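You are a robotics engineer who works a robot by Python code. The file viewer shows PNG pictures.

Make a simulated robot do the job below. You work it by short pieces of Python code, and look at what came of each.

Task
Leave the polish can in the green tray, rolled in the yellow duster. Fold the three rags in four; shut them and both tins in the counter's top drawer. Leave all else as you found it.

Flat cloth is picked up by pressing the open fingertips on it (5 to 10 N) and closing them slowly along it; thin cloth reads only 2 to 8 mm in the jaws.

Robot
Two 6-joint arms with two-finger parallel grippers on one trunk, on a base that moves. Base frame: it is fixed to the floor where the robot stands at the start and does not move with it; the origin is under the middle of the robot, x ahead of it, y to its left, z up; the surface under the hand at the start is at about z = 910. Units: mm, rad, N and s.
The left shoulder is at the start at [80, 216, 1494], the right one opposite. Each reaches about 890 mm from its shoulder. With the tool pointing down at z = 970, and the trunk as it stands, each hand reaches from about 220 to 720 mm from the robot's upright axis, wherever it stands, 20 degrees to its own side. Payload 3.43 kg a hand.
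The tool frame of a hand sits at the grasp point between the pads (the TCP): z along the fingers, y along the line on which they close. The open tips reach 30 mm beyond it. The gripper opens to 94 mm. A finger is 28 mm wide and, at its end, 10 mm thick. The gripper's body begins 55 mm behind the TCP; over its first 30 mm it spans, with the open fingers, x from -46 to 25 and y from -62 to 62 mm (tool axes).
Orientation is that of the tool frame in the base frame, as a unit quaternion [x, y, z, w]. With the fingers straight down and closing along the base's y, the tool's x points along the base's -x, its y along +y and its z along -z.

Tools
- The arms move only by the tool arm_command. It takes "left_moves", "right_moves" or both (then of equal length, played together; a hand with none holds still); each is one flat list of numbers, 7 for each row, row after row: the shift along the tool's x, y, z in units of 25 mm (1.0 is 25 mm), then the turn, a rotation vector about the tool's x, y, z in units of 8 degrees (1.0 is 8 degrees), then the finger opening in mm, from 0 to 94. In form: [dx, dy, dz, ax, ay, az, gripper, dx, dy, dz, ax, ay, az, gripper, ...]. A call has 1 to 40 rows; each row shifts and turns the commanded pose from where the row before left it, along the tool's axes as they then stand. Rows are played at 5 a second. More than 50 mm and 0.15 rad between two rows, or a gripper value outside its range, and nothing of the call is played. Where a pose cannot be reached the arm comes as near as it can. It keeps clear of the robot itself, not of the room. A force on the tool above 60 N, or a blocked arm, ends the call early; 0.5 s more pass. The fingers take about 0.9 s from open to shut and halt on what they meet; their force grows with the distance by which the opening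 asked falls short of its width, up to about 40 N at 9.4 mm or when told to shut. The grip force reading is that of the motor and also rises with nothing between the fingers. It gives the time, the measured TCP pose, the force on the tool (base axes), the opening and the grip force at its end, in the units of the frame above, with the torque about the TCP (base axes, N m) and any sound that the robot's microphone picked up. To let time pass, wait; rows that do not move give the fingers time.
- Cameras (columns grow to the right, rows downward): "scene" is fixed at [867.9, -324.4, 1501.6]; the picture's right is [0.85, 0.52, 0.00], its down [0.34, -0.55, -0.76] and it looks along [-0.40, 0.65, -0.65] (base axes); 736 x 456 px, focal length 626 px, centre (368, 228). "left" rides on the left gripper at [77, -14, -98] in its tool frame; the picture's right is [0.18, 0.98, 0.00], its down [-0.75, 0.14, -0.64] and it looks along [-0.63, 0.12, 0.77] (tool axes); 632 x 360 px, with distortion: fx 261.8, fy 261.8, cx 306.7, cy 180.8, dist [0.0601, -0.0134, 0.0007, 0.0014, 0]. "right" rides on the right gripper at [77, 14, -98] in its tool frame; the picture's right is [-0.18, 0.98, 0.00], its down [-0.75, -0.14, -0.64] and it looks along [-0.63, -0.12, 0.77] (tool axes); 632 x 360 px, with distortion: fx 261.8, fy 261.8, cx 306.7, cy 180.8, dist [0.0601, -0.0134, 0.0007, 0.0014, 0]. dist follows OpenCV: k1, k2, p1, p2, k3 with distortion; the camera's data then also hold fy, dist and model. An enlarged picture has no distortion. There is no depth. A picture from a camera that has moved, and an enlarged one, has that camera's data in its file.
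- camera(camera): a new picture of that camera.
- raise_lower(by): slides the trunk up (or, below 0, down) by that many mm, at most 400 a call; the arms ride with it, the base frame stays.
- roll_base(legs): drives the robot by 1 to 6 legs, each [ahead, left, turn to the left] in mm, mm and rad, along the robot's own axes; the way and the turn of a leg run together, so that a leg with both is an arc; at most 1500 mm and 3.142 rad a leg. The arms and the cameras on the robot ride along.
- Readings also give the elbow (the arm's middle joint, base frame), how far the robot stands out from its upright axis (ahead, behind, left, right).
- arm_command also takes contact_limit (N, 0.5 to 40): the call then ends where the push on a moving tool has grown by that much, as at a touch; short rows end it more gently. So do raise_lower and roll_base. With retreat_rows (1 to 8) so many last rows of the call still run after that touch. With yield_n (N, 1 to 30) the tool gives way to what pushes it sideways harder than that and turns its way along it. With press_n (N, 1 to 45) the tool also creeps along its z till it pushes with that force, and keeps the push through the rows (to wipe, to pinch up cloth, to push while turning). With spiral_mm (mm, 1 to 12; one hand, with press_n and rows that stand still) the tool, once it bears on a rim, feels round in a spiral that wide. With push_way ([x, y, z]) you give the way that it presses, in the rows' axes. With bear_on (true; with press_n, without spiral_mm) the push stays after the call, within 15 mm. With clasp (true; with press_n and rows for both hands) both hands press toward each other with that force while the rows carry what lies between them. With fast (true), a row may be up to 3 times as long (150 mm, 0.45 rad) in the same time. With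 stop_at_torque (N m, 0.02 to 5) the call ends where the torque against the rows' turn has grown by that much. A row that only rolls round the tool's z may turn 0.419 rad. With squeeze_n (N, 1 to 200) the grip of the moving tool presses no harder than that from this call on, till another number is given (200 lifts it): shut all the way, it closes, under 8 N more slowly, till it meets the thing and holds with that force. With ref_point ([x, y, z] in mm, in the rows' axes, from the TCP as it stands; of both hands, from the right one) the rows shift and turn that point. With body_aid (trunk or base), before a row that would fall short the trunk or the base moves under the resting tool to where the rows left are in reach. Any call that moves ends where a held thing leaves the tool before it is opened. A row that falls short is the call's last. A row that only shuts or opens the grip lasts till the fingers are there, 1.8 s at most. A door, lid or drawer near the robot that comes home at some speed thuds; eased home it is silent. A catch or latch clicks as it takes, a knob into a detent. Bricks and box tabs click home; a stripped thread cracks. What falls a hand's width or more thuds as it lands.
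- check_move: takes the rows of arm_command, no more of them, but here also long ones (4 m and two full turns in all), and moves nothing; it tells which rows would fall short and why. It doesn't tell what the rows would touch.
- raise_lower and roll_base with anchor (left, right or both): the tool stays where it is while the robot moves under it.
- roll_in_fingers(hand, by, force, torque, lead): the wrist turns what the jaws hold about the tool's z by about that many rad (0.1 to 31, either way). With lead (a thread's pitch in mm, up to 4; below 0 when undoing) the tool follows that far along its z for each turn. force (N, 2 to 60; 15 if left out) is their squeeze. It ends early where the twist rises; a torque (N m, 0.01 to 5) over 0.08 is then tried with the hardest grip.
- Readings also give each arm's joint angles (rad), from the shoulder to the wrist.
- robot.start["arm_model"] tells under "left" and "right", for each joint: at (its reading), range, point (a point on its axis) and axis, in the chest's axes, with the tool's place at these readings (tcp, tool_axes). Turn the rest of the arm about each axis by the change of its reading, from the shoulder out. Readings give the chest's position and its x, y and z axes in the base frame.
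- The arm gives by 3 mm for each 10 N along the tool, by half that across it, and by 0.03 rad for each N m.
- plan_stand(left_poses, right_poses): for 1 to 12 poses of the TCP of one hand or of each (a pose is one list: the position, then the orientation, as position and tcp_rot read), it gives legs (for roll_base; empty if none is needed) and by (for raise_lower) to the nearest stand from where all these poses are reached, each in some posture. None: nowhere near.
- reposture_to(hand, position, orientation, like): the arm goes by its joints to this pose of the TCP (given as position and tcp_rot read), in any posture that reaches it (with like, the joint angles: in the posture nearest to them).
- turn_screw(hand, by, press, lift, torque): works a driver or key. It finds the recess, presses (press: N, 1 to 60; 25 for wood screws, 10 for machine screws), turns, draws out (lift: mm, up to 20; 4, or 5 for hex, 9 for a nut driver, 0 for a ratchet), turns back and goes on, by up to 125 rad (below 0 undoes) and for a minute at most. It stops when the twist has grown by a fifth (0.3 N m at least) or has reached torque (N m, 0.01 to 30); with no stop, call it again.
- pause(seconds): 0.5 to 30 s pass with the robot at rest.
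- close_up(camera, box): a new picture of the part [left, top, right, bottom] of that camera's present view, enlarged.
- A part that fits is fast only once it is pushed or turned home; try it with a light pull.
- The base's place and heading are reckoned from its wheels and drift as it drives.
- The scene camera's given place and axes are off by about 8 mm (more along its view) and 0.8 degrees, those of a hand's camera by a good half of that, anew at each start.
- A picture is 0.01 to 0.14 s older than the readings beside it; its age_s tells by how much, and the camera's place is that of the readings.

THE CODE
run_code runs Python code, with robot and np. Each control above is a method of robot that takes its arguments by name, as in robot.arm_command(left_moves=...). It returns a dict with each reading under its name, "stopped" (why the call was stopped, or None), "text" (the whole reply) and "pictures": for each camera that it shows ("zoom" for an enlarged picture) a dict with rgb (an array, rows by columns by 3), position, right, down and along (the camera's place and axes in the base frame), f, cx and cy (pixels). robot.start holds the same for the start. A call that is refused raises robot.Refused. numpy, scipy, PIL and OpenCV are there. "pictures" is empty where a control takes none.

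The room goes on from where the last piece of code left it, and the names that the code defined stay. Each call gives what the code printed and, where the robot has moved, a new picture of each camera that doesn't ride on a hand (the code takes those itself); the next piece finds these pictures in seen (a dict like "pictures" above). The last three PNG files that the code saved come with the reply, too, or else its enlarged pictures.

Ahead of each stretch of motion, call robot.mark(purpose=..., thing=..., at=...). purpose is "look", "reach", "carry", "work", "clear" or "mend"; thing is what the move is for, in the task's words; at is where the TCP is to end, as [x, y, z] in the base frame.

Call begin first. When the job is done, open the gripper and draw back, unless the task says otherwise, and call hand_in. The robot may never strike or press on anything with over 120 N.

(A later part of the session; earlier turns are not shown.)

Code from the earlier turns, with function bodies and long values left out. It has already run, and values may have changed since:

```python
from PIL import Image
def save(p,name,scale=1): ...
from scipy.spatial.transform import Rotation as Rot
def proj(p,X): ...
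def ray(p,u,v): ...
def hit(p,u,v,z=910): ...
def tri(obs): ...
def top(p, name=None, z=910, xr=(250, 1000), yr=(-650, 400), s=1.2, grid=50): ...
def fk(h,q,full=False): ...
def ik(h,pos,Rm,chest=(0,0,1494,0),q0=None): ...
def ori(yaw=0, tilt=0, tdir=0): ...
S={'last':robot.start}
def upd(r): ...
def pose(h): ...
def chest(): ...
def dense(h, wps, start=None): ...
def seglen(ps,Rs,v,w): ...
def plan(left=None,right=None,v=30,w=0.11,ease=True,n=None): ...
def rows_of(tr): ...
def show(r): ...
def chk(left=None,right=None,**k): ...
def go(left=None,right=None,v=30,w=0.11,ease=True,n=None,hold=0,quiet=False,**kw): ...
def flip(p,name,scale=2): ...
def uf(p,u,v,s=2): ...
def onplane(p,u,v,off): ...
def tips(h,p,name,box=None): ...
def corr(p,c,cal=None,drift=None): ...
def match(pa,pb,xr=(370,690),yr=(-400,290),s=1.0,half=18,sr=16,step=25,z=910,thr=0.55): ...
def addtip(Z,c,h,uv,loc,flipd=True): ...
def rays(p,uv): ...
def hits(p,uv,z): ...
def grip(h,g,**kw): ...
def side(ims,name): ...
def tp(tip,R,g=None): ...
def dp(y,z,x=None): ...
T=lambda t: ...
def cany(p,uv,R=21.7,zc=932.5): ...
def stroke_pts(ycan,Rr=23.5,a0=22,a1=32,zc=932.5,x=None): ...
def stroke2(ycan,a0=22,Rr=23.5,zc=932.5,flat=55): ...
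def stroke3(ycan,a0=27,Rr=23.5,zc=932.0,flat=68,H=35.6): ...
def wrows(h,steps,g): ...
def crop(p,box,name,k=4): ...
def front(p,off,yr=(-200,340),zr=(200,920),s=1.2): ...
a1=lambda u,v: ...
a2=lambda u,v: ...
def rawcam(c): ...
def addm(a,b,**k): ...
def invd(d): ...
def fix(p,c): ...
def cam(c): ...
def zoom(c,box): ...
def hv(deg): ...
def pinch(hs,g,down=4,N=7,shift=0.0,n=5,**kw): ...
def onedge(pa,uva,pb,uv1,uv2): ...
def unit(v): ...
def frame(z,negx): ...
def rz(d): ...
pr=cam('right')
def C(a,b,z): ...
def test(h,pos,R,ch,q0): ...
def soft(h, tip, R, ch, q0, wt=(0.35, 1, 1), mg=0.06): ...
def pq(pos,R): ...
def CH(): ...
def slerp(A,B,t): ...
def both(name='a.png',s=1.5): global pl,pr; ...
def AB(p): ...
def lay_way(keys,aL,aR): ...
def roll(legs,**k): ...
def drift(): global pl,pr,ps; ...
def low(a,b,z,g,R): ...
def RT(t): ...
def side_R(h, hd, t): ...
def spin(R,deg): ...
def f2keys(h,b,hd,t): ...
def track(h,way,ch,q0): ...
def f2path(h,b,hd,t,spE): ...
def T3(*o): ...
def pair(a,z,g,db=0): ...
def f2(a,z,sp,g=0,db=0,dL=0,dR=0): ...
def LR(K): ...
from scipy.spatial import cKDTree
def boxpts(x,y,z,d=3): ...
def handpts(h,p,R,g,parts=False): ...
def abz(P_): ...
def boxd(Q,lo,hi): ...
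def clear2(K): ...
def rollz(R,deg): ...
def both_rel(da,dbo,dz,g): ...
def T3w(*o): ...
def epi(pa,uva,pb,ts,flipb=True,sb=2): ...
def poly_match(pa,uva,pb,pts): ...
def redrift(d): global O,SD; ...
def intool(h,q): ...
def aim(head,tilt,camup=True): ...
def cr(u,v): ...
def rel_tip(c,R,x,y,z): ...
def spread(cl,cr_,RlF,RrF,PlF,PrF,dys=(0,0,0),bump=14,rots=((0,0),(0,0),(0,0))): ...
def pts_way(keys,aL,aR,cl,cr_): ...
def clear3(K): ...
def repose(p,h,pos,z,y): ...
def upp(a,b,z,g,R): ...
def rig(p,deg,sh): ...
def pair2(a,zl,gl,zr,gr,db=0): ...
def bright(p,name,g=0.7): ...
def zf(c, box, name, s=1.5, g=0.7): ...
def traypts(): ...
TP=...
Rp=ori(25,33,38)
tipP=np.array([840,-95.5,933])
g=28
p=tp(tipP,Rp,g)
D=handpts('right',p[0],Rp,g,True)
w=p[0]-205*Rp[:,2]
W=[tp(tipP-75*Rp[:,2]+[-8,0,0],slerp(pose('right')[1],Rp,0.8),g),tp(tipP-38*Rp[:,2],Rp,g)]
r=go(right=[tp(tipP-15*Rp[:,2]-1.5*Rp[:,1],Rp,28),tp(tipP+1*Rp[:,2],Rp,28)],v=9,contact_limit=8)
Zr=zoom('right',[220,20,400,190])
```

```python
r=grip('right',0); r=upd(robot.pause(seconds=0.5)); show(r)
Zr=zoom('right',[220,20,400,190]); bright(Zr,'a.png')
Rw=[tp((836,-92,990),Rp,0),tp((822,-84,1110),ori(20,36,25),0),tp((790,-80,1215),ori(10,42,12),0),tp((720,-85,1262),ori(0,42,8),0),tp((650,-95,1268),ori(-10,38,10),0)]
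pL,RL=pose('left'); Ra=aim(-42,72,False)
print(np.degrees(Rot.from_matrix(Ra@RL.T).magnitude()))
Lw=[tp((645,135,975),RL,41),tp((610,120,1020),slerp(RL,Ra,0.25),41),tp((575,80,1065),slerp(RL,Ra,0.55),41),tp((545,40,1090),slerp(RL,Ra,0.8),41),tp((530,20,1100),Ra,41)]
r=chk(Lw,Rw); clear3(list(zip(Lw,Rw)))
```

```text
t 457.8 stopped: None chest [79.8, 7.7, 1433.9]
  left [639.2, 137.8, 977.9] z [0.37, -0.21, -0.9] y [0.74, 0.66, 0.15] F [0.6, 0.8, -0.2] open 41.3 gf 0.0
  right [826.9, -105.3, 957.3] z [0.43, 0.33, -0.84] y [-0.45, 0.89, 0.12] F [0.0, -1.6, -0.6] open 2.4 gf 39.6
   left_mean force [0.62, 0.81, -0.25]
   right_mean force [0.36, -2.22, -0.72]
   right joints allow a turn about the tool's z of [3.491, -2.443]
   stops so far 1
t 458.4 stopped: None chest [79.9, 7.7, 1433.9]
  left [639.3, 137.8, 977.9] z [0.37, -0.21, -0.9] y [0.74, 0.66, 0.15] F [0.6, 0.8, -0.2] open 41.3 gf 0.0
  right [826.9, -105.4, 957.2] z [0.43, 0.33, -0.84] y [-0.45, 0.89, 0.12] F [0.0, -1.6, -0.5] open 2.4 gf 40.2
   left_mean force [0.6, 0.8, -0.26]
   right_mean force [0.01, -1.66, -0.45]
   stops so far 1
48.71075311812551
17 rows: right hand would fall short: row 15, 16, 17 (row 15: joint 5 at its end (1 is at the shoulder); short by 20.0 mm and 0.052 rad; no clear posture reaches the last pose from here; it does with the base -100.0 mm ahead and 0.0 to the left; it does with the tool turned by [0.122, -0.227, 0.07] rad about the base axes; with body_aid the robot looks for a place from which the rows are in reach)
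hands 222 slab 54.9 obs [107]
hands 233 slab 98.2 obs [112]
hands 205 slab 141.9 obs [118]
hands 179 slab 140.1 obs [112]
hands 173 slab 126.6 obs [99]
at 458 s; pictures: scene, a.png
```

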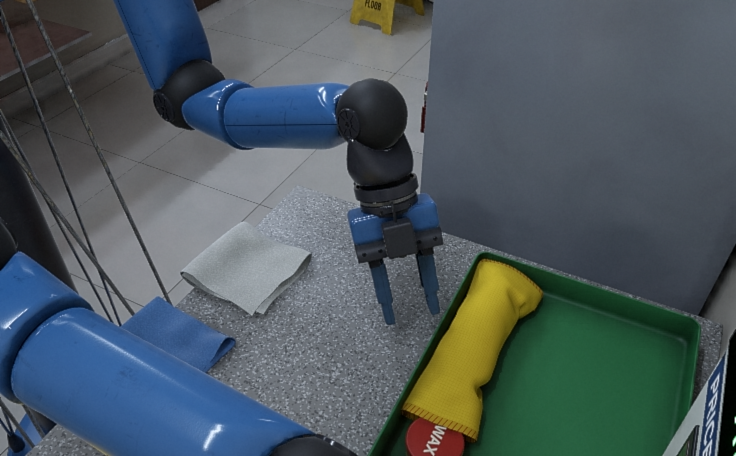

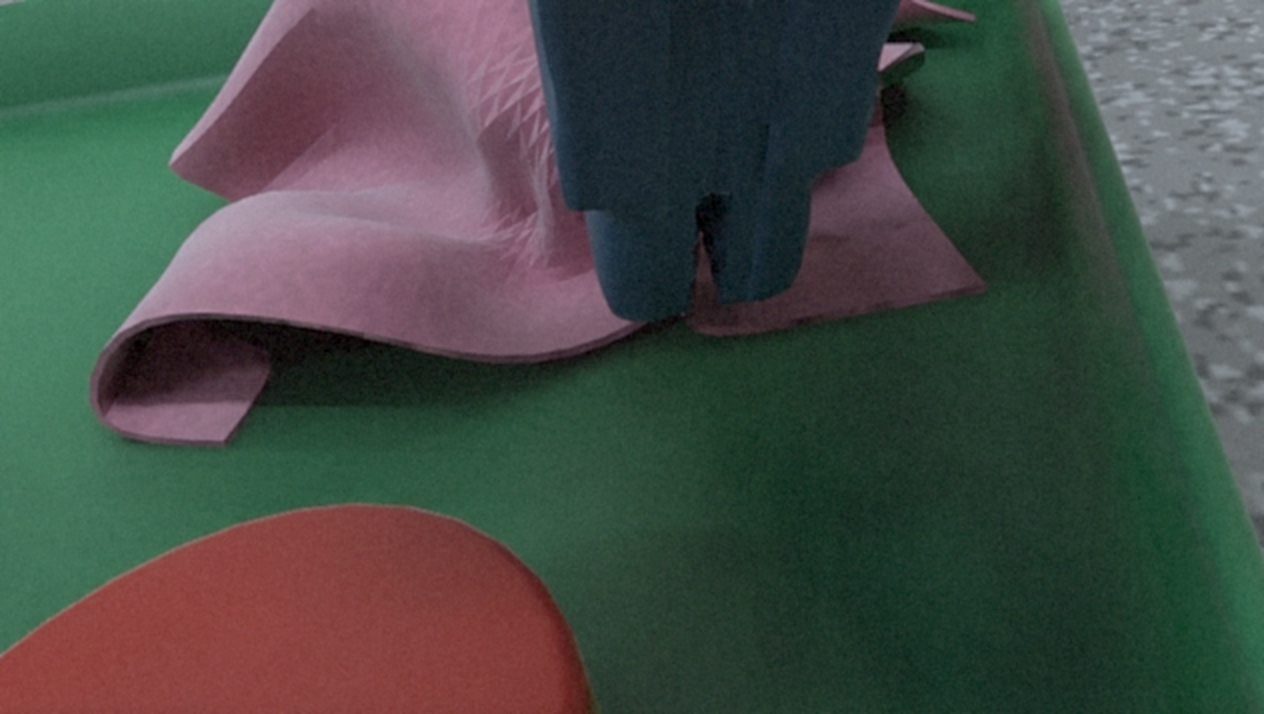

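```python
robot.mark(purpose='carry',thing='pink rag',at=[635,-95,1290])
r=upd(robot.raise_lower(by=70)); show(r)
Rw=[tp((830,-88,1110),ori(20,36,25),0),tp((800,-82,1210),ori(12,42,14),0),tp((730,-85,1262),ori(3,46,10),0),tp((660,-95,1268),ori(-5,46,10),0)]
pL,RL=pose('left')
Lw=[tp((620,120,1040),slerp(RL,Ra,0.25),41),tp((580,85,1070),slerp(RL,Ra,0.55),41),tp((548,45,1092),slerp(RL,Ra,0.8),41),tp((535,22,1105),Ra,41)]
r=chk(Lw,Rw); clear3(list(zip(Lw,Rw)))
if 'every row' in r['text'] and S['last']['right_opening']>1:
    r=go(Lw,Rw,v=22,w=0.08)
    r=upd(robot.pause(seconds=4)); both()
```

```text
t 459.8 stopped: None chest [80.1, 7.7, 1504.7]
  left [639.4, 137.7, 1047.1] z [0.37, -0.21, -0.9] y [0.74, 0.66, 0.15] F [1.0, -0.1, -0.8] open 41.3 gf 0.1
  right [826.9, -105.5, 1026.6] z [0.43, 0.33, -0.84] y [-0.45, 0.88, 0.12] F [3.3, -1.8, -1.6] open 2.4 gf 40.2
   stops so far 1
14 rows: every row is in reach
hands 230 slab 118.2 obs [132]
hands 213 slab 146.9 obs [123]
hands 181 slab 142.1 obs [114]
hands 158 slab 131.6 obs [104]
left miss [-0.3  0.   0.8] ang 0.4
right miss [0.7 0.5 0.8] ang 0.4
t 464.3 stopped: None chest [79.8, 7.7, 1504.7]
  left [513.5, 41.1, 1115.1] z [0.71, -0.63, -0.31] y [0.67, 0.75, 0.0] F [1.2, 1.2, -0.4] open 41.3 gf 0.0
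  right [639.4, -98.2, 1289.6] z [0.71, 0.12, -0.7] y [0.02, 0.98, 0.19] F [2.7, -1.7, -1.4] open 2.4 gf 40.5
   left joints allow a turn about the tool's z of [2.094, -3.665]
   right joints allow a turn about the tool's z of [2.618, -3.316]
   stops so far 1
at 469 s; pictures: scene, a.png
```

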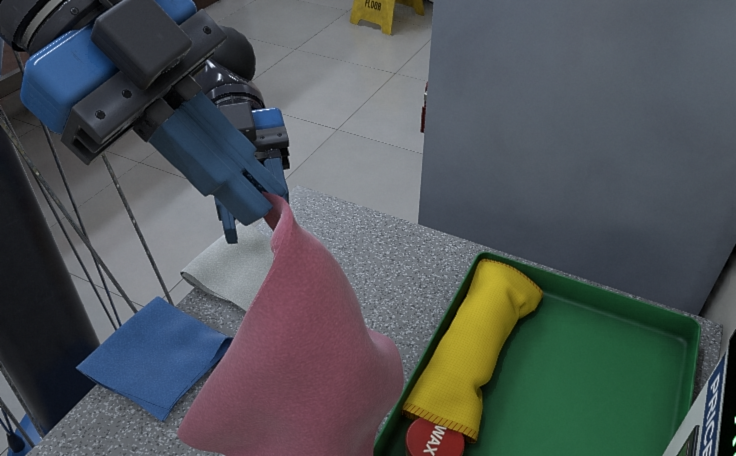

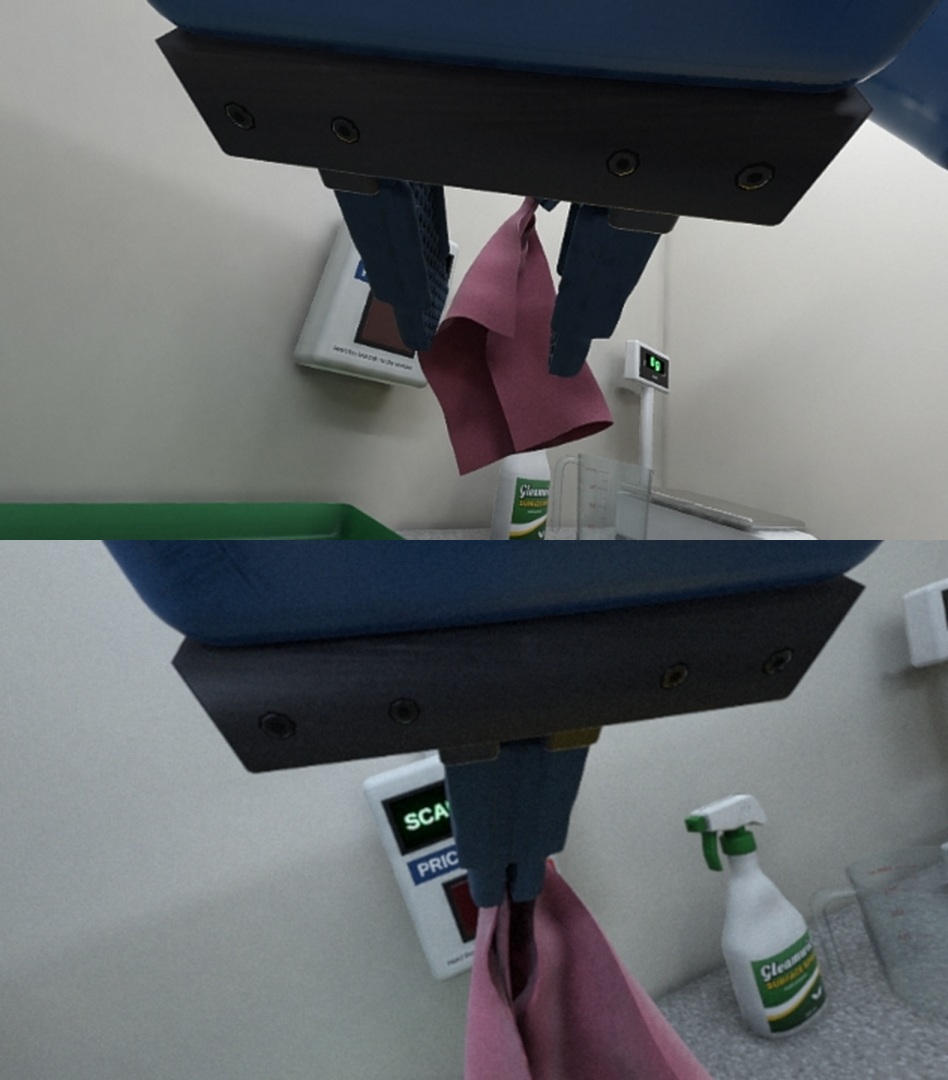

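```python
ims=[]
for k in range(3):
    Z=zoom('left',[220,30,370,240]); im=Image.fromarray((255*(Z['rgb'][::-1,::-1]/255.)**0.7).astype(np.uint8)).crop((180,0,452,357)).resize((544,714),Image.LANCZOS); ims.append(im)
    if k<2: r=upd(robot.pause(seconds=0.7))
side(ims,'a.png'); Zl0=Z
Zr=zoom('right',[220,0,380,150]); bright(Zr,'b.png',0.6)
```

```text
at 471 s; pictures: scene, a.png, b.png
```

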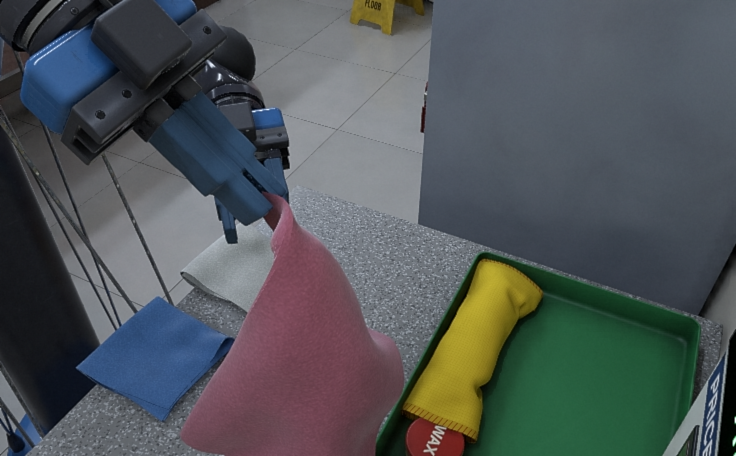

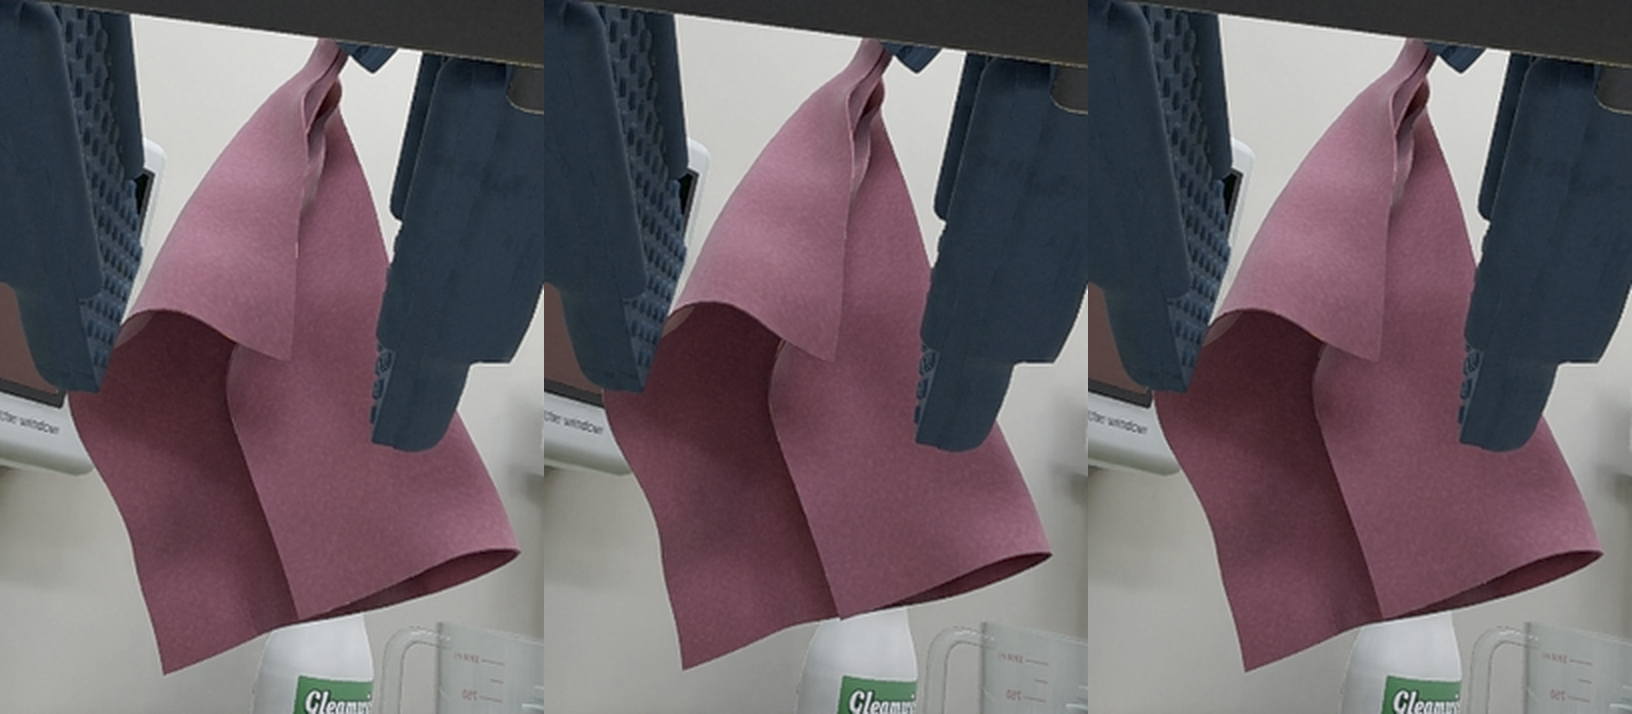

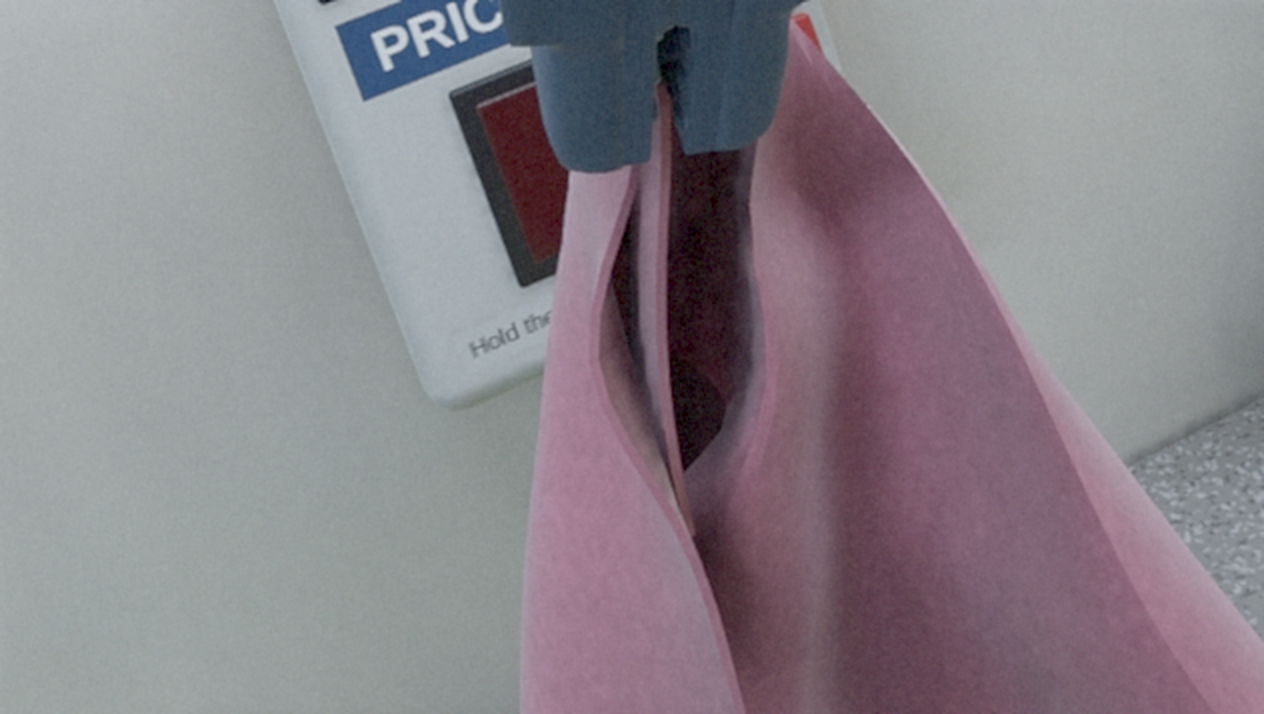

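```python
def c0(u,v): return uf(Zl0,u-1088+360,v)
pR,RR=pose('right'); top_=pR+RR@np.array([-2,0,12.]); print('clamp',top_)
hemL=[c0(*uv)[1:] for uv in [(1418,62),(1396,100),(1393,140),(1391,190),(1386,240),(1381,300),(1378,360)]]
for uv in [(632,190),(608,280),(600,360),(630,440),(690,540),(720,620),(742,710)]: print(uv,poly_match(Zr,uf(Zr,*uv)[1:],Zl0,hemL))
ps=cam('scene')
for nm,uv in (('FL',(1378,360)),('e1',(1320,340)),('e2',(1255,310)),('e3',(1205,340)),('BL',(1246,671)),('BR',(1385,617))):
    d=ray(Zl0,*c0(*uv)[1:]); o=Zl0['position']; print(nm)
    for t in range(220,381,20):
        q=o+d*t; print('  ',q.round(),'len %.0f'%np.linalg.norm(q-top_),((np.array(Zr['rgb'].shape[1::-1])-proj(Zr,q)[0])*2).round(),proj(ps,q)[0].round())
```

```text
clamp [ 649.29  -97.42 1283.02]
(632, 190) [[660.6, -88.4, 1253.7]]
(608, 280) [[653.1, -82.1, 1247.9]]
(600, 360) [[651.1, -78.2, 1240.4]]
(630, 440) [[653.7, -78.3, 1228.7]]
(690, 540) [[654.5, -80.8, 1213.7]]
(720, 620) [[653.0, -81.0, 1203.9]]
(742, 710) [[650.4, -79.8, 1194.3]]
FL
   [ 583.  -28. 1119.] len 190 [ 642. 2740.] [265. 275.]
   [ 598.  -41. 1123.] len 177 [ 740. 2177.] [269. 287.]
   [ 613.  -54. 1127.] len 166 [ 813. 1765.] [273. 300.]
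   [ 627.  -66. 1131.] len 157 [ 868. 1449.] [278. 314.]
   [ 642.  -79. 1135.] len 149 [ 912. 1199.] [282. 330.]
   [ 657.  -92. 1139.] len 144 [947. 998.] [288. 346.]
   [ 672. -104. 1143.] len 142 [976. 831.] [293. 363.]
   [ 687. -117. 1148.] len 142 [1001.  691.] [299. 382.]
   [ 702. -130. 1152.] len 145 [1022.  571.] [306. 402.]
e1
   [ 591.  -17. 1121.] len 190 [ 461. 2539.] [281. 269.]
   [ 607.  -28. 1125.] len 177 [ 565. 2030.] [287. 280.]
   [ 623.  -40. 1130.] len 166 [ 643. 1653.] [293. 292.]
   [ 638.  -52. 1134.] len 156 [ 703. 1362.] [300. 306.]
   [ 654.  -63. 1138.] len 149 [ 750. 1131.] [307. 320.]
   [ 670.  -75. 1143.] len 144 [789. 943.] [315. 334.]
   [ 686.  -86. 1147.] len 141 [821. 787.] [323. 351.]
   [ 701.  -98. 1151.] len 142 [848. 656.] [332. 368.]
   [ 717. -110. 1155.] len 145 [871. 544.] [342. 387.]
e2
   [ 600.   -2. 1125.] len 191 [ 263. 2369.] [298. 259.]
   [ 617.  -13. 1130.] len 178 [ 375. 1903.] [307. 270.]
   [ 633.  -23. 1134.] len 167 [ 458. 1554.] [315. 280.]
   [ 650.  -33. 1139.] len 158 [ 523. 1283.] [324. 292.]
   [ 666.  -44. 1144.] len 150 [ 574. 1068.] [334. 305.]
   [ 682.  -54. 1148.] len 145 [616. 891.] [345. 318.]
   [ 699.  -64. 1153.] len 143 [651. 745.] [356. 332.]
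   [ 715.  -75. 1158.] len 144 [681. 621.] [368. 347.]
   [ 732.  -85. 1162.] len 147 [706. 515.] [381. 364.]
e3
   [ 607.    5. 1116.] len 201 [ 223. 2329.] [311. 264.]
   [ 624.   -4. 1120.] len 190 [ 330. 1894.] [320. 275.]
   [ 641.  -14. 1123.] len 180 [ 410. 1566.] [330. 287.]
   [ 658.  -23. 1127.] len 173 [ 473. 1311.] [341. 299.]
   [ 675.  -33. 1131.] len 167 [ 524. 1106.] [352. 311.]
   [ 693.  -43. 1135.] len 164 [565. 938.] [364. 325.]
   [ 710.  -52. 1139.] len 163 [599. 798.] [377. 340.]
   [ 727.  -62. 1143.] len 164 [629. 679.] [390. 355.]
   [ 744.  -71. 1146.] len 168 [654. 577.] [405. 372.]
BL
   [ 596.  -17. 1048.] len 254 [ 753. 3008.] [292. 325.]
   [ 612.  -28. 1045.] len 250 [ 826. 2532.] [298. 342.]
   [ 628.  -40. 1043.] len 248 [ 882. 2173.] [305. 360.]
   [ 644.  -51. 1041.] len 247 [ 925. 1893.] [313. 379.]
   [ 660.  -63. 1038.] len 247 [ 960. 1669.] [320. 398.]
   [ 677.  -75. 1036.] len 250 [ 988. 1485.] [328. 418.]
   [ 693.  -86. 1034.] len 253 [1012. 1331.] [337. 440.]
   [ 709.  -98. 1031.] len 259 [1032. 1201.] [345. 462.]
   [ 725. -109. 1029.] len 265 [1049. 1089.] [354. 485.]
BR
   [ 579.  -39. 1063.] len 238 [1039. 3271.] [261. 323.]
   [ 594.  -53. 1063.] len 232 [1104. 2698.] [264. 340.]
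   [ 608.  -66. 1062.] len 227 [1152. 2274.] [268. 359.]
   [ 623.  -80. 1061.] len 225 [1189. 1948.] [271. 378.]
   [ 638.  -94. 1060.] len 224 [1218. 1690.] [275. 398.]
   [ 652. -107. 1059.] len 224 [1241. 1480.] [279. 419.]
   [ 667. -121. 1058.] len 227 [1261. 1306.] [283. 442.]
   [ 681. -135. 1057.] len 231 [1278. 1160.] [288. 465.]
   [ 696. -148. 1056.] len 237 [1292. 1035.] [293. 491.]
at 471 s; pictures: none, as the robot has not moved
```

```python
cR=np.array([-2,0,12.])
R2=rz(-48)@RR; top2=top_+np.array([0,25,0])
Rw=[(top2-R2@cR,R2,0)]
r=chk(right=Rw,w=0.07)
FLp=top2+rz(-48)@(np.array([637,-75,1134])-top_); print(FLp)
Rc=aim(-8,82,False)
r2=chk([tp(rel_tip(FLp,Rc,0,0,-35),Rc,22),tp(rel_tip(FLp,Rc,0,0,18),Rc,22)])
if 'every row' in r['text']:
    robot.mark(purpose='carry',thing='pink rag, turned to the other hand',at=[float(x) for x in Rw[-1][0]])
    r=go(right=Rw,w=0.06)
    r=upd(robot.pause(seconds=6))
    ims=[]
    for k in range(3):
        Z=zoom('left',[240,30,390,240]); im=Image.fromarray((255*(Z['rgb'][::-1,::-1]/255.)**0.7).astype(np.uint8)).crop((180,0,452,357)).resize((544,714),Image.LANCZOS); ims.append(im)
        if k<2: r=upd(robot.pause(seconds=0.6))
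    side(ims,'a.png'); Zl0=Z
    Zr=zoom('right',[220,0,380,150]); bright(Zr,'b.png',0.6)
```

```text
14 rows: every row is in reach
[ 657.73  -48.28 1134.  ]
9 rows: every row is in reach
right miss [0.1 0.9 0. ] ang 0.1
t 475.0 stopped: None chest [80.0, 7.7, 1504.7]
  left [513.8, 41.2, 1115.2] z [0.71, -0.63, -0.31] y [0.67, 0.75, 0.0] F [1.0, 1.0, -0.2] open 41.3 gf 0.1
  right [641.9, -65.0, 1290.0] z [0.56, -0.44, -0.7] y [0.74, 0.65, 0.19] F [0.2, -3.7, 0.0] open 2.4 gf 40.3
   right joints allow a turn about the tool's z of [1.92, -3.84]
   stops so far 1
at 482 s; pictures: scene, a.png, b.png
```

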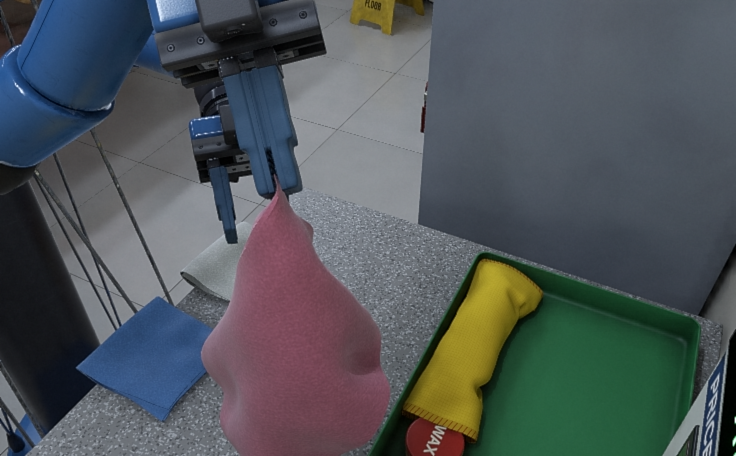

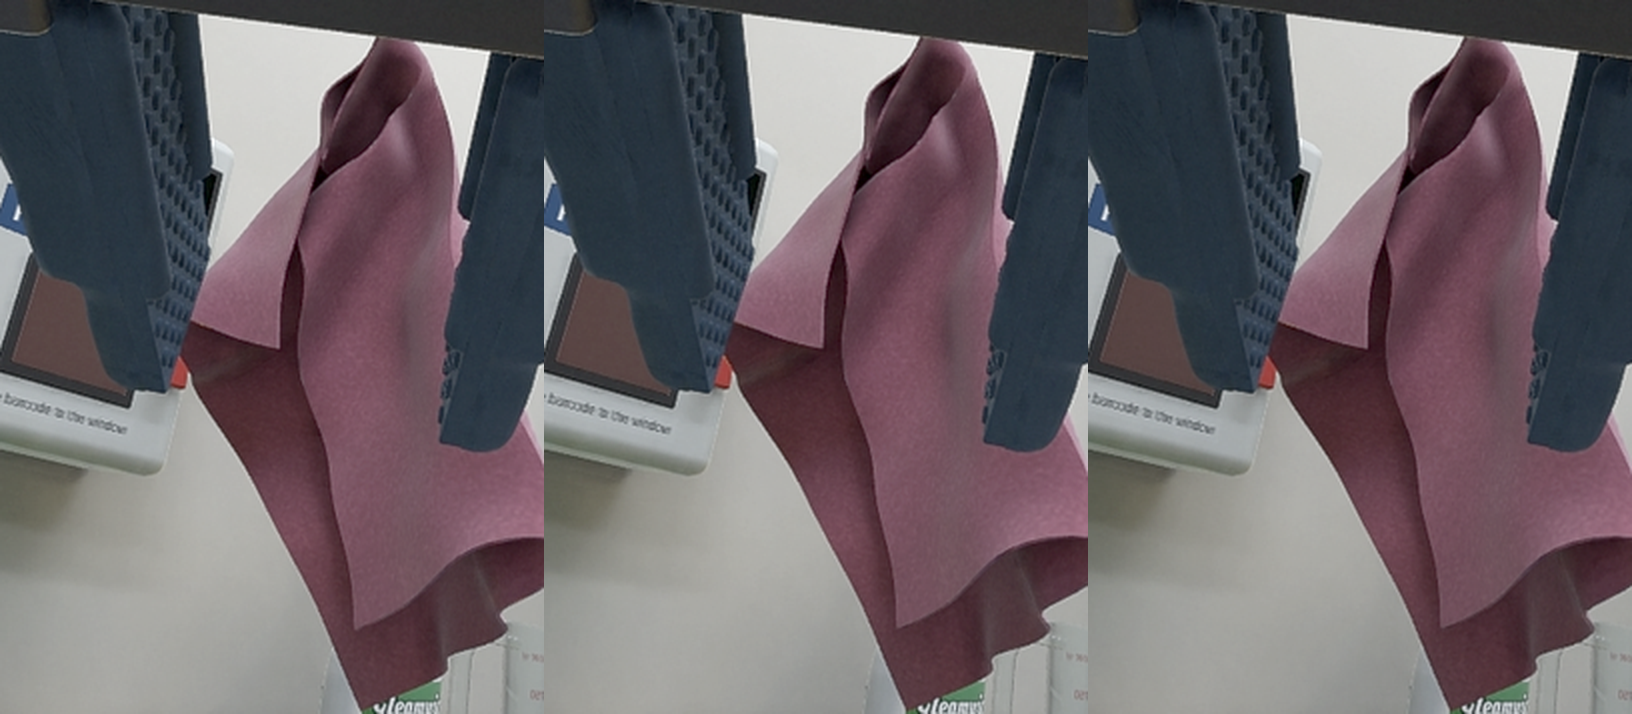

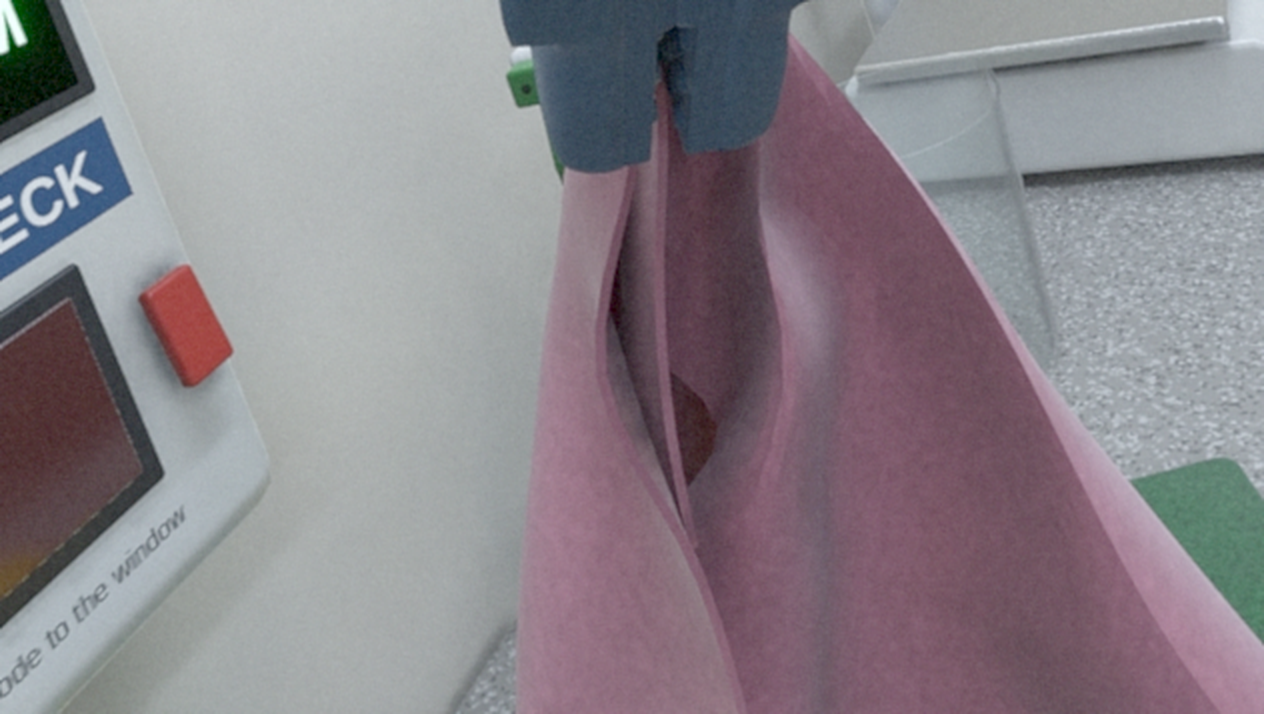

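```python
cF0=c0(1367,349); d=ray(*cF0); o=Zl0['position']; q=o+d*((FLp-o)@d); print(q,np.linalg.norm(q-FLp))
FLp=q
Rc=aim(-10,82,False)
W=[tp((570,-12,1125),slerp(Ra,Rc,0.6),30),tp(rel_tip(FLp,Rc,0,3,-48),Rc,22)]
r=chk(W); clear3([(w,(pose('right')[0],pose('right')[1],0)) for w in W])
if 'every row' in r['text']:
    robot.mark(purpose='reach',thing='pink rag, first corner',at=[float(x) for x in FLp-12*Rc[:,2]])
    r=go(W,v=20,w=0.09)
    Zl=zoom('left',[220,20,400,200]); bright(Zl,'a.png')
```

```text
[ 653.24  -55.02 1132.93] 8.16657377375131
7 rows: every row is in reach
hands 97 slab 136.4 obs [109]
hands 90 slab 142.1 obs [133]
left miss [-1.7  0.6  0.7] ang 0.5
t 484.5 stopped: None chest [80.0, 7.7, 1504.7]
  left [576.0, -38.1, 1144.5] z [0.97, -0.18, -0.14] y [0.18, 0.98, 0.0] F [-0.1, 2.7, 2.1] open 22.3 gf 0.0
  right [642.0, -65.1, 1290.0] z [0.56, -0.44, -0.7] y [0.74, 0.65, 0.19] F [0.4, -3.5, -0.3] open 2.4 gf 39.6
   left joints allow a turn about the tool's z of [4.014, -1.92]
   stops so far 1
at 484 s; pictures: scene, a.png
```

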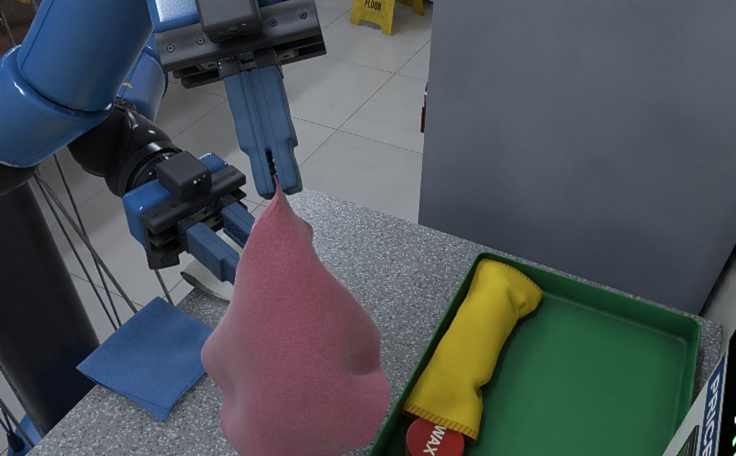

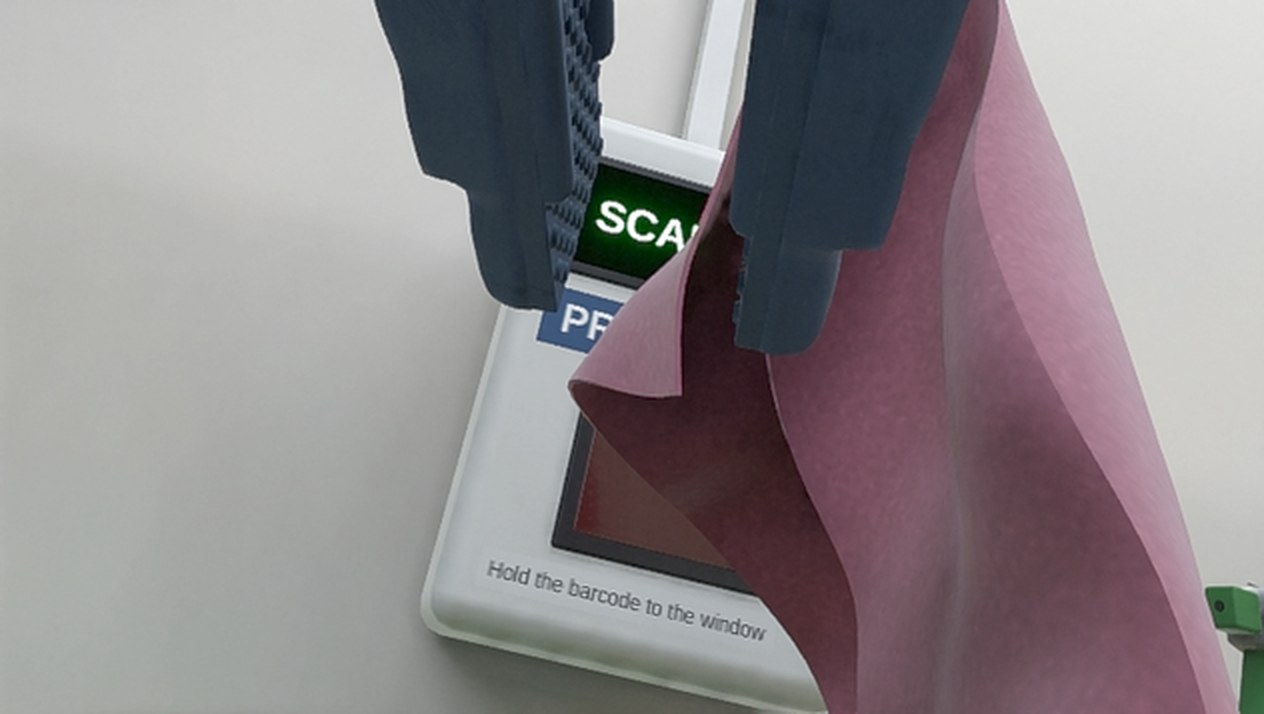

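```python
q=tri([cF0,uf(Zl,681,396)]); print(q,intool('left',q[0])); cF=q[0]
edge=[c0(*uv)[1:] for uv in [(1367,349),(1340,344),(1310,333),(1280,323)]]
hemL=[c0(*uv)[1:] for uv in [(1367,349),(1368,300),(1375,268),(1388,230),(1396,190),(1408,150)]]
for uv in [(660,396),(635,393),(610,388),(590,383)]:
    m=poly_match(Zl,uf(Zl,*uv)[1:],Zl0,edge); print('edge',uv,m,[intool('left',x) for x in m])
for uv in [(681,350),(683,290),(695,250),(715,190)]:
    m=poly_match(Zl,uf(Zl,*uv)[1:],Zl0,hemL); print('hem',uv,m,[intool('left',x) for x in m])
hem2=[c0(*uv)[1:] for uv in [(1387,245),(1392,280),(1387,340),(1390,380),(1412,440),(1420,500),(1438,560),(1442,627)]]
for uv in [(768,358),(778,410),(800,470),(835,535),(855,600)]:
    m=poly_match(Zl,uf(Zl,*uv)[1:],Zl0,hem2); print('other hem',uv,m,[intool('left',x) for x in m])
print(S['last']['left_joint angles'])
```

```text
(array([ 657.1 ,  -57.76, 1133.95]), [0.043335027797800366, 0.04333502779773847]) [-1.  -4.6 84. ]
edge (660, 396) [[660.7, -54.5, 1134.1]] [array([-1.6, -0.7, 86.9])]
edge (635, 393) [[660.0, -49.8, 1133.4]] [array([-0.6,  3.8, 85.4])]
edge (610, 388) [[676.8, -46.5, 1137.7]] [array([ -7.1,  10.1, 100.6])]
edge (590, 383) [[672.6, -42.2, 1136.6]] [array([-5.3, 13.6, 95.9])]
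hem (681, 350) [[657.7, -56.4, 1142.4]] [array([-9.4, -3.1, 83.2])]
hem (683, 290) [[657.5, -54.8, 1153.7]] [array([-20.5,  -1.6,  81.1])]
hem (695, 250) [[658.5, -55.9, 1162.6]] [array([-29.5,  -2.5,  81.1])]
hem (715, 190) [[658.0, -57.7, 1176.0], [658.0, -57.7, 1176.0]] [array([-42.8,  -4.3,  79.1]), array([-42.8,  -4.3,  79.1])]
other hem (768, 358) [[673.4, -76.3, 1149.9]] [array([-19.5, -19.8, 101. ])]
other hem (778, 410) [[676.2, -80.3, 1140.9]] [array([-11. , -23.2, 105.7])]
other hem (800, 470) [[680.9, -87.3, 1131.6], [680.7, -87.2, 1131.6]] [array([ -2.6, -29.3, 112.8]), array([ -2.6, -29.2, 112.6])]
other hem (835, 535) [[680.4, -95.4, 1121.1]] [array([  7.6, -37.3, 115.2])]
other hem (855, 600) [[675.5, -98.8, 1109.9]] [array([ 19.3, -41.6, 112.6])]
[-0.806, -0.117, 0.0, 1.904, -1.079, -0.709, 1.054]
at 484 s; pictures: none, as the robot has not moved
```

```python
Rc=aim(6,84,False)
W=[tp(rel_tip(cF,Rc,-6,1.5,-12),Rc,20),tp(rel_tip(cF,Rc,-7,2.5,17),Rc,20)]
r=chk(W); clear3([(w,(pose('right')[0],pose('right')[1],0)) for w in W])
if 'every row' in r['text']:
    r=go(W,v=8,w=0.06)
    Zl=zoom('left',[240,40,390,170]); bright(Zl,'a.png',0.6)
    print((np.array(Zl['rgb'].shape[1::-1])-proj(Zl,cF)[0])*2, intool('left',cF))
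```

```text
6 rows: left hand would fall short: row 1, 2, 3, 4 (row 1: the arm would meet the other arm; short by 6.0 mm and 0.035 rad; another posture of the arm reaches the last pose; with body_aid the robot looks for a place from which the rows are in reach)
hands 99 slab 139.1 obs [166]
hands 82 slab 137.0 obs [166]
at 484 s; pictures: scene
```

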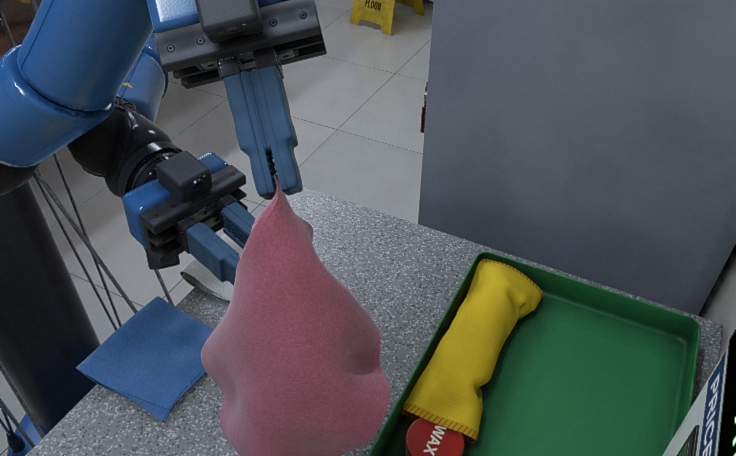

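```python
print(S['last']['right_elbow'],S['last']['left_elbow'])
for hd,tl in ((4,88),(0,88),(-3,87),(-6,86),(-9,85)):
    Rc=aim(hd,tl,False)
    W=[tp(rel_tip(cF,Rc,-6,2,-12),slerp(pose('left')[1],Rc,0.6),20),tp(rel_tip(cF,Rc,-7,3,17),Rc,20)]
    r=chk(W,v=8,w=0.06)
    if 'every row' in r['text']: break
print(hd,tl)
if 'every row' in r['text']:
    r=go(W,v=8,w=0.06)
    Zl=zoom('left',[240,40,390,170]); bright(Zl,'a.png',0.6)
    print((np.array(Zl['rgb'].shape[1::-1])-proj(Zl,cF)[0])*2, intool('left',cF))
```

```text
[337.0, -95.0, 1206.0] [155.0, 227.0, 1141.0]
11 rows: left hand would fall short: row 2, 3, 4, 5 (row 2: the arm would meet the other arm; short by 7.0 mm and 0.017 rad; another posture of the arm reaches the last pose; with body_aid the robot looks for a place from which the rows are in reach)
11 rows: every row is in reach
0 88
left miss [ 0.2 -0.  -0.3] ang 0.2
t 487.1 stopped: None chest [80.1, 7.7, 1504.7]
  left [644.6, -54.8, 1141.1] z [1.0, -0.0, -0.04] y [-0.0, 1.0, -0.0] F [-0.6, 2.6, 1.1] open 19.4 gf 0.0
  right [642.0, -65.0, 1290.0] z [0.56, -0.44, -0.7] y [0.74, 0.65, 0.19] F [0.4, -3.5, -0.3] open 2.4 gf 40.0
   left joints allow a turn about the tool's z of [4.363, -1.571]
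   stops so far 1
[721.06 135.  ] [ 6.7 -2.9 12.8]
at 487 s; pictures: scene, a.png
```

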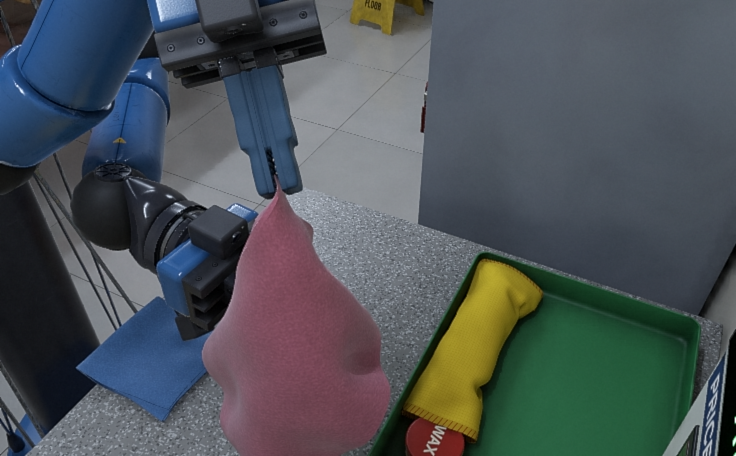

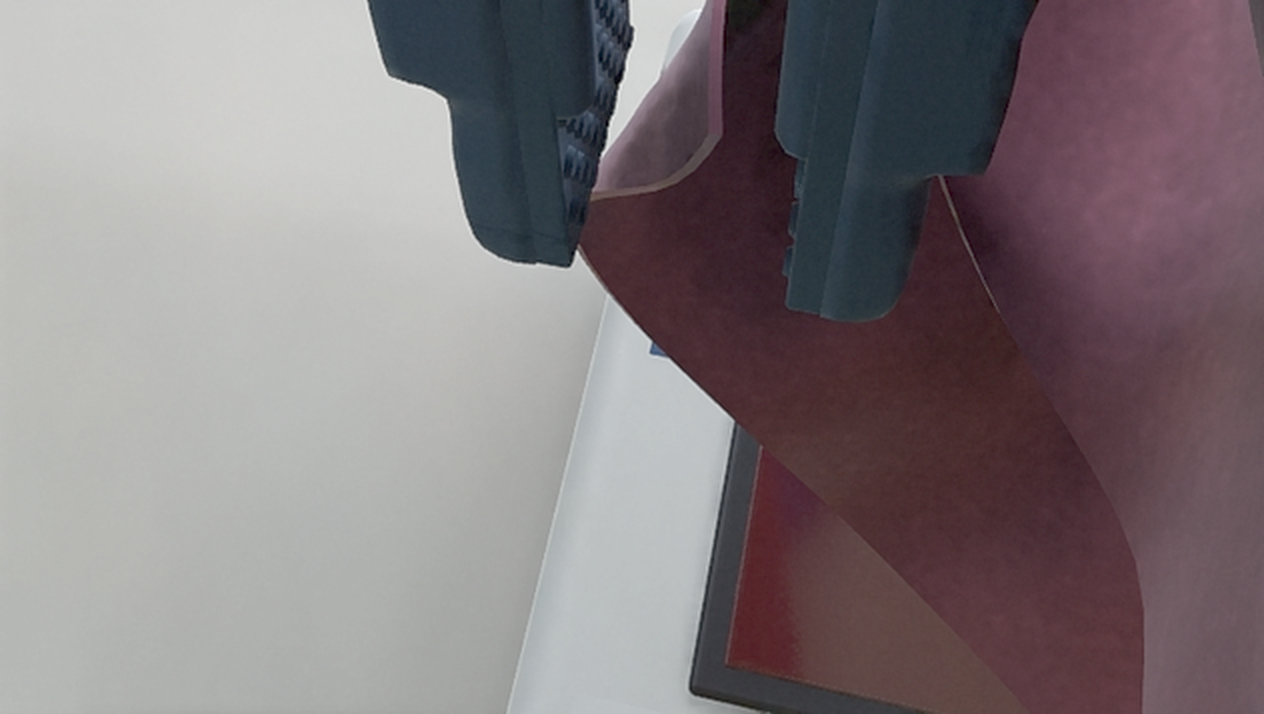

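```python
r=grip('left',0); r=upd(robot.pause(seconds=0.5)); show(r)
Zl=zoom('left',[240,40,390,170]); bright(Zl,'a.png',0.6)
pL,RL=pose('left'); pR,RR=pose('right')
cl=np.array([6,0,13.]); RLf=ori(-162,50,-12)
print(np.degrees(Rot.from_matrix(RL.T@RLf).as_rotvec()))
KL=[((652,-8,1165),rollz(aim(-12,82,False),25)),((648,32,1225),rollz(aim(-18,72,False),65)),((644,55,1280),rollz(aim(-18,62,False),105)),((642,65,1305),rollz(aim(-15,55,False),130))]
KR=[((647,-84,1276),ori(-30,46,-12)),((642,-92,1262),ori(-5,48,14)),((636,-72,1248),ori(12,52,30)),((630,-50,1238),ori(20,55,36))]
Lw=[(np.array(p)-R@cl,R,0) for p,R in KL]; Rw=[(np.array(p)-R@cR,R,0) for p,R in KR]
print([round(np.linalg.norm(np.array(a[0])-b[0])) for a,b in zip(KL,KR)], np.linalg.norm(cF-top2))
Lw2=[(np.array((642,72,1308))-rollz(aim(-14,53,False),136)@cl,rollz(aim(-14,53,False),136),0),(np.array((640,100,1310))-RLf@cl,RLf,0),(np.array((640,110,1310))-RLf@cl,RLf,0)]
Ra=aim(35,72,False)
Rw2=[(np.array((618,-62,1243))-KR[-1][1]@cR,KR[-1][1],40),tp((565,-85,1180),slerp(KR[-1][1],Ra,0.5),40),tp((520,-30,1090),Ra,40)]
r=chk(Lw+Lw2,Rw+Rw2,w=0.09); clear3(list(zip(Lw+Lw2,Rw+Rw2)))
```

```text
t 487.8 stopped: None chest [80.1, 7.6, 1504.7]
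  left [644.4, -55.1, 1141.4] z [1.0, -0.0, -0.04] y [-0.0, 1.0, -0.01] F [0.1, 2.3, 1.8] open 1.9 gf 39.9
  right [642.0, -65.1, 1290.0] z [0.56, -0.44, -0.7] y [0.74, 0.65, 0.19] F [0.3, -3.5, -0.3] open 2.4 gf 40.0
   left_mean force [0.08, 2.42, 1.75]
   right_mean force [0.36, -3.47, -0.35]
   left joints allow a turn about the tool's z of [4.363, -1.571]
   stops so far 1
t 488.4 stopped: None chest [80.1, 7.6, 1504.7]
  left [644.4, -55.0, 1141.3] z [1.0, -0.0, -0.04] y [0.0, 1.0, -0.0] F [0.1, 2.3, 1.8] open 1.9 gf 40.2
  right [642.0, -65.1, 1290.0] z [0.56, -0.44, -0.7] y [0.74, 0.65, 0.19] F [0.4, -3.4, -0.4] open 2.4 gf 39.5
   left_mean force [0.12, 2.3, 1.82]
   right_mean force [0.36, -3.44, -0.34]
   stops so far 1
[ 53.82  -1.48 146.72]
[135, 130, 131, 134] 149.99499143354942
37 rows: every row is in reach
hands 43 slab 165.1 obs [146]
hands 55 slab 274.9 obs [261]
hands 61 slab 312.5 obs [322]
hands 61 slab 299.3 obs [311]
hands 77 slab 303.3 obs [321]
hands 180 slab 228.6 obs [269]
hands 239 slab 116.6 obs [154]
at 488 s; pictures: scene, a.png
```

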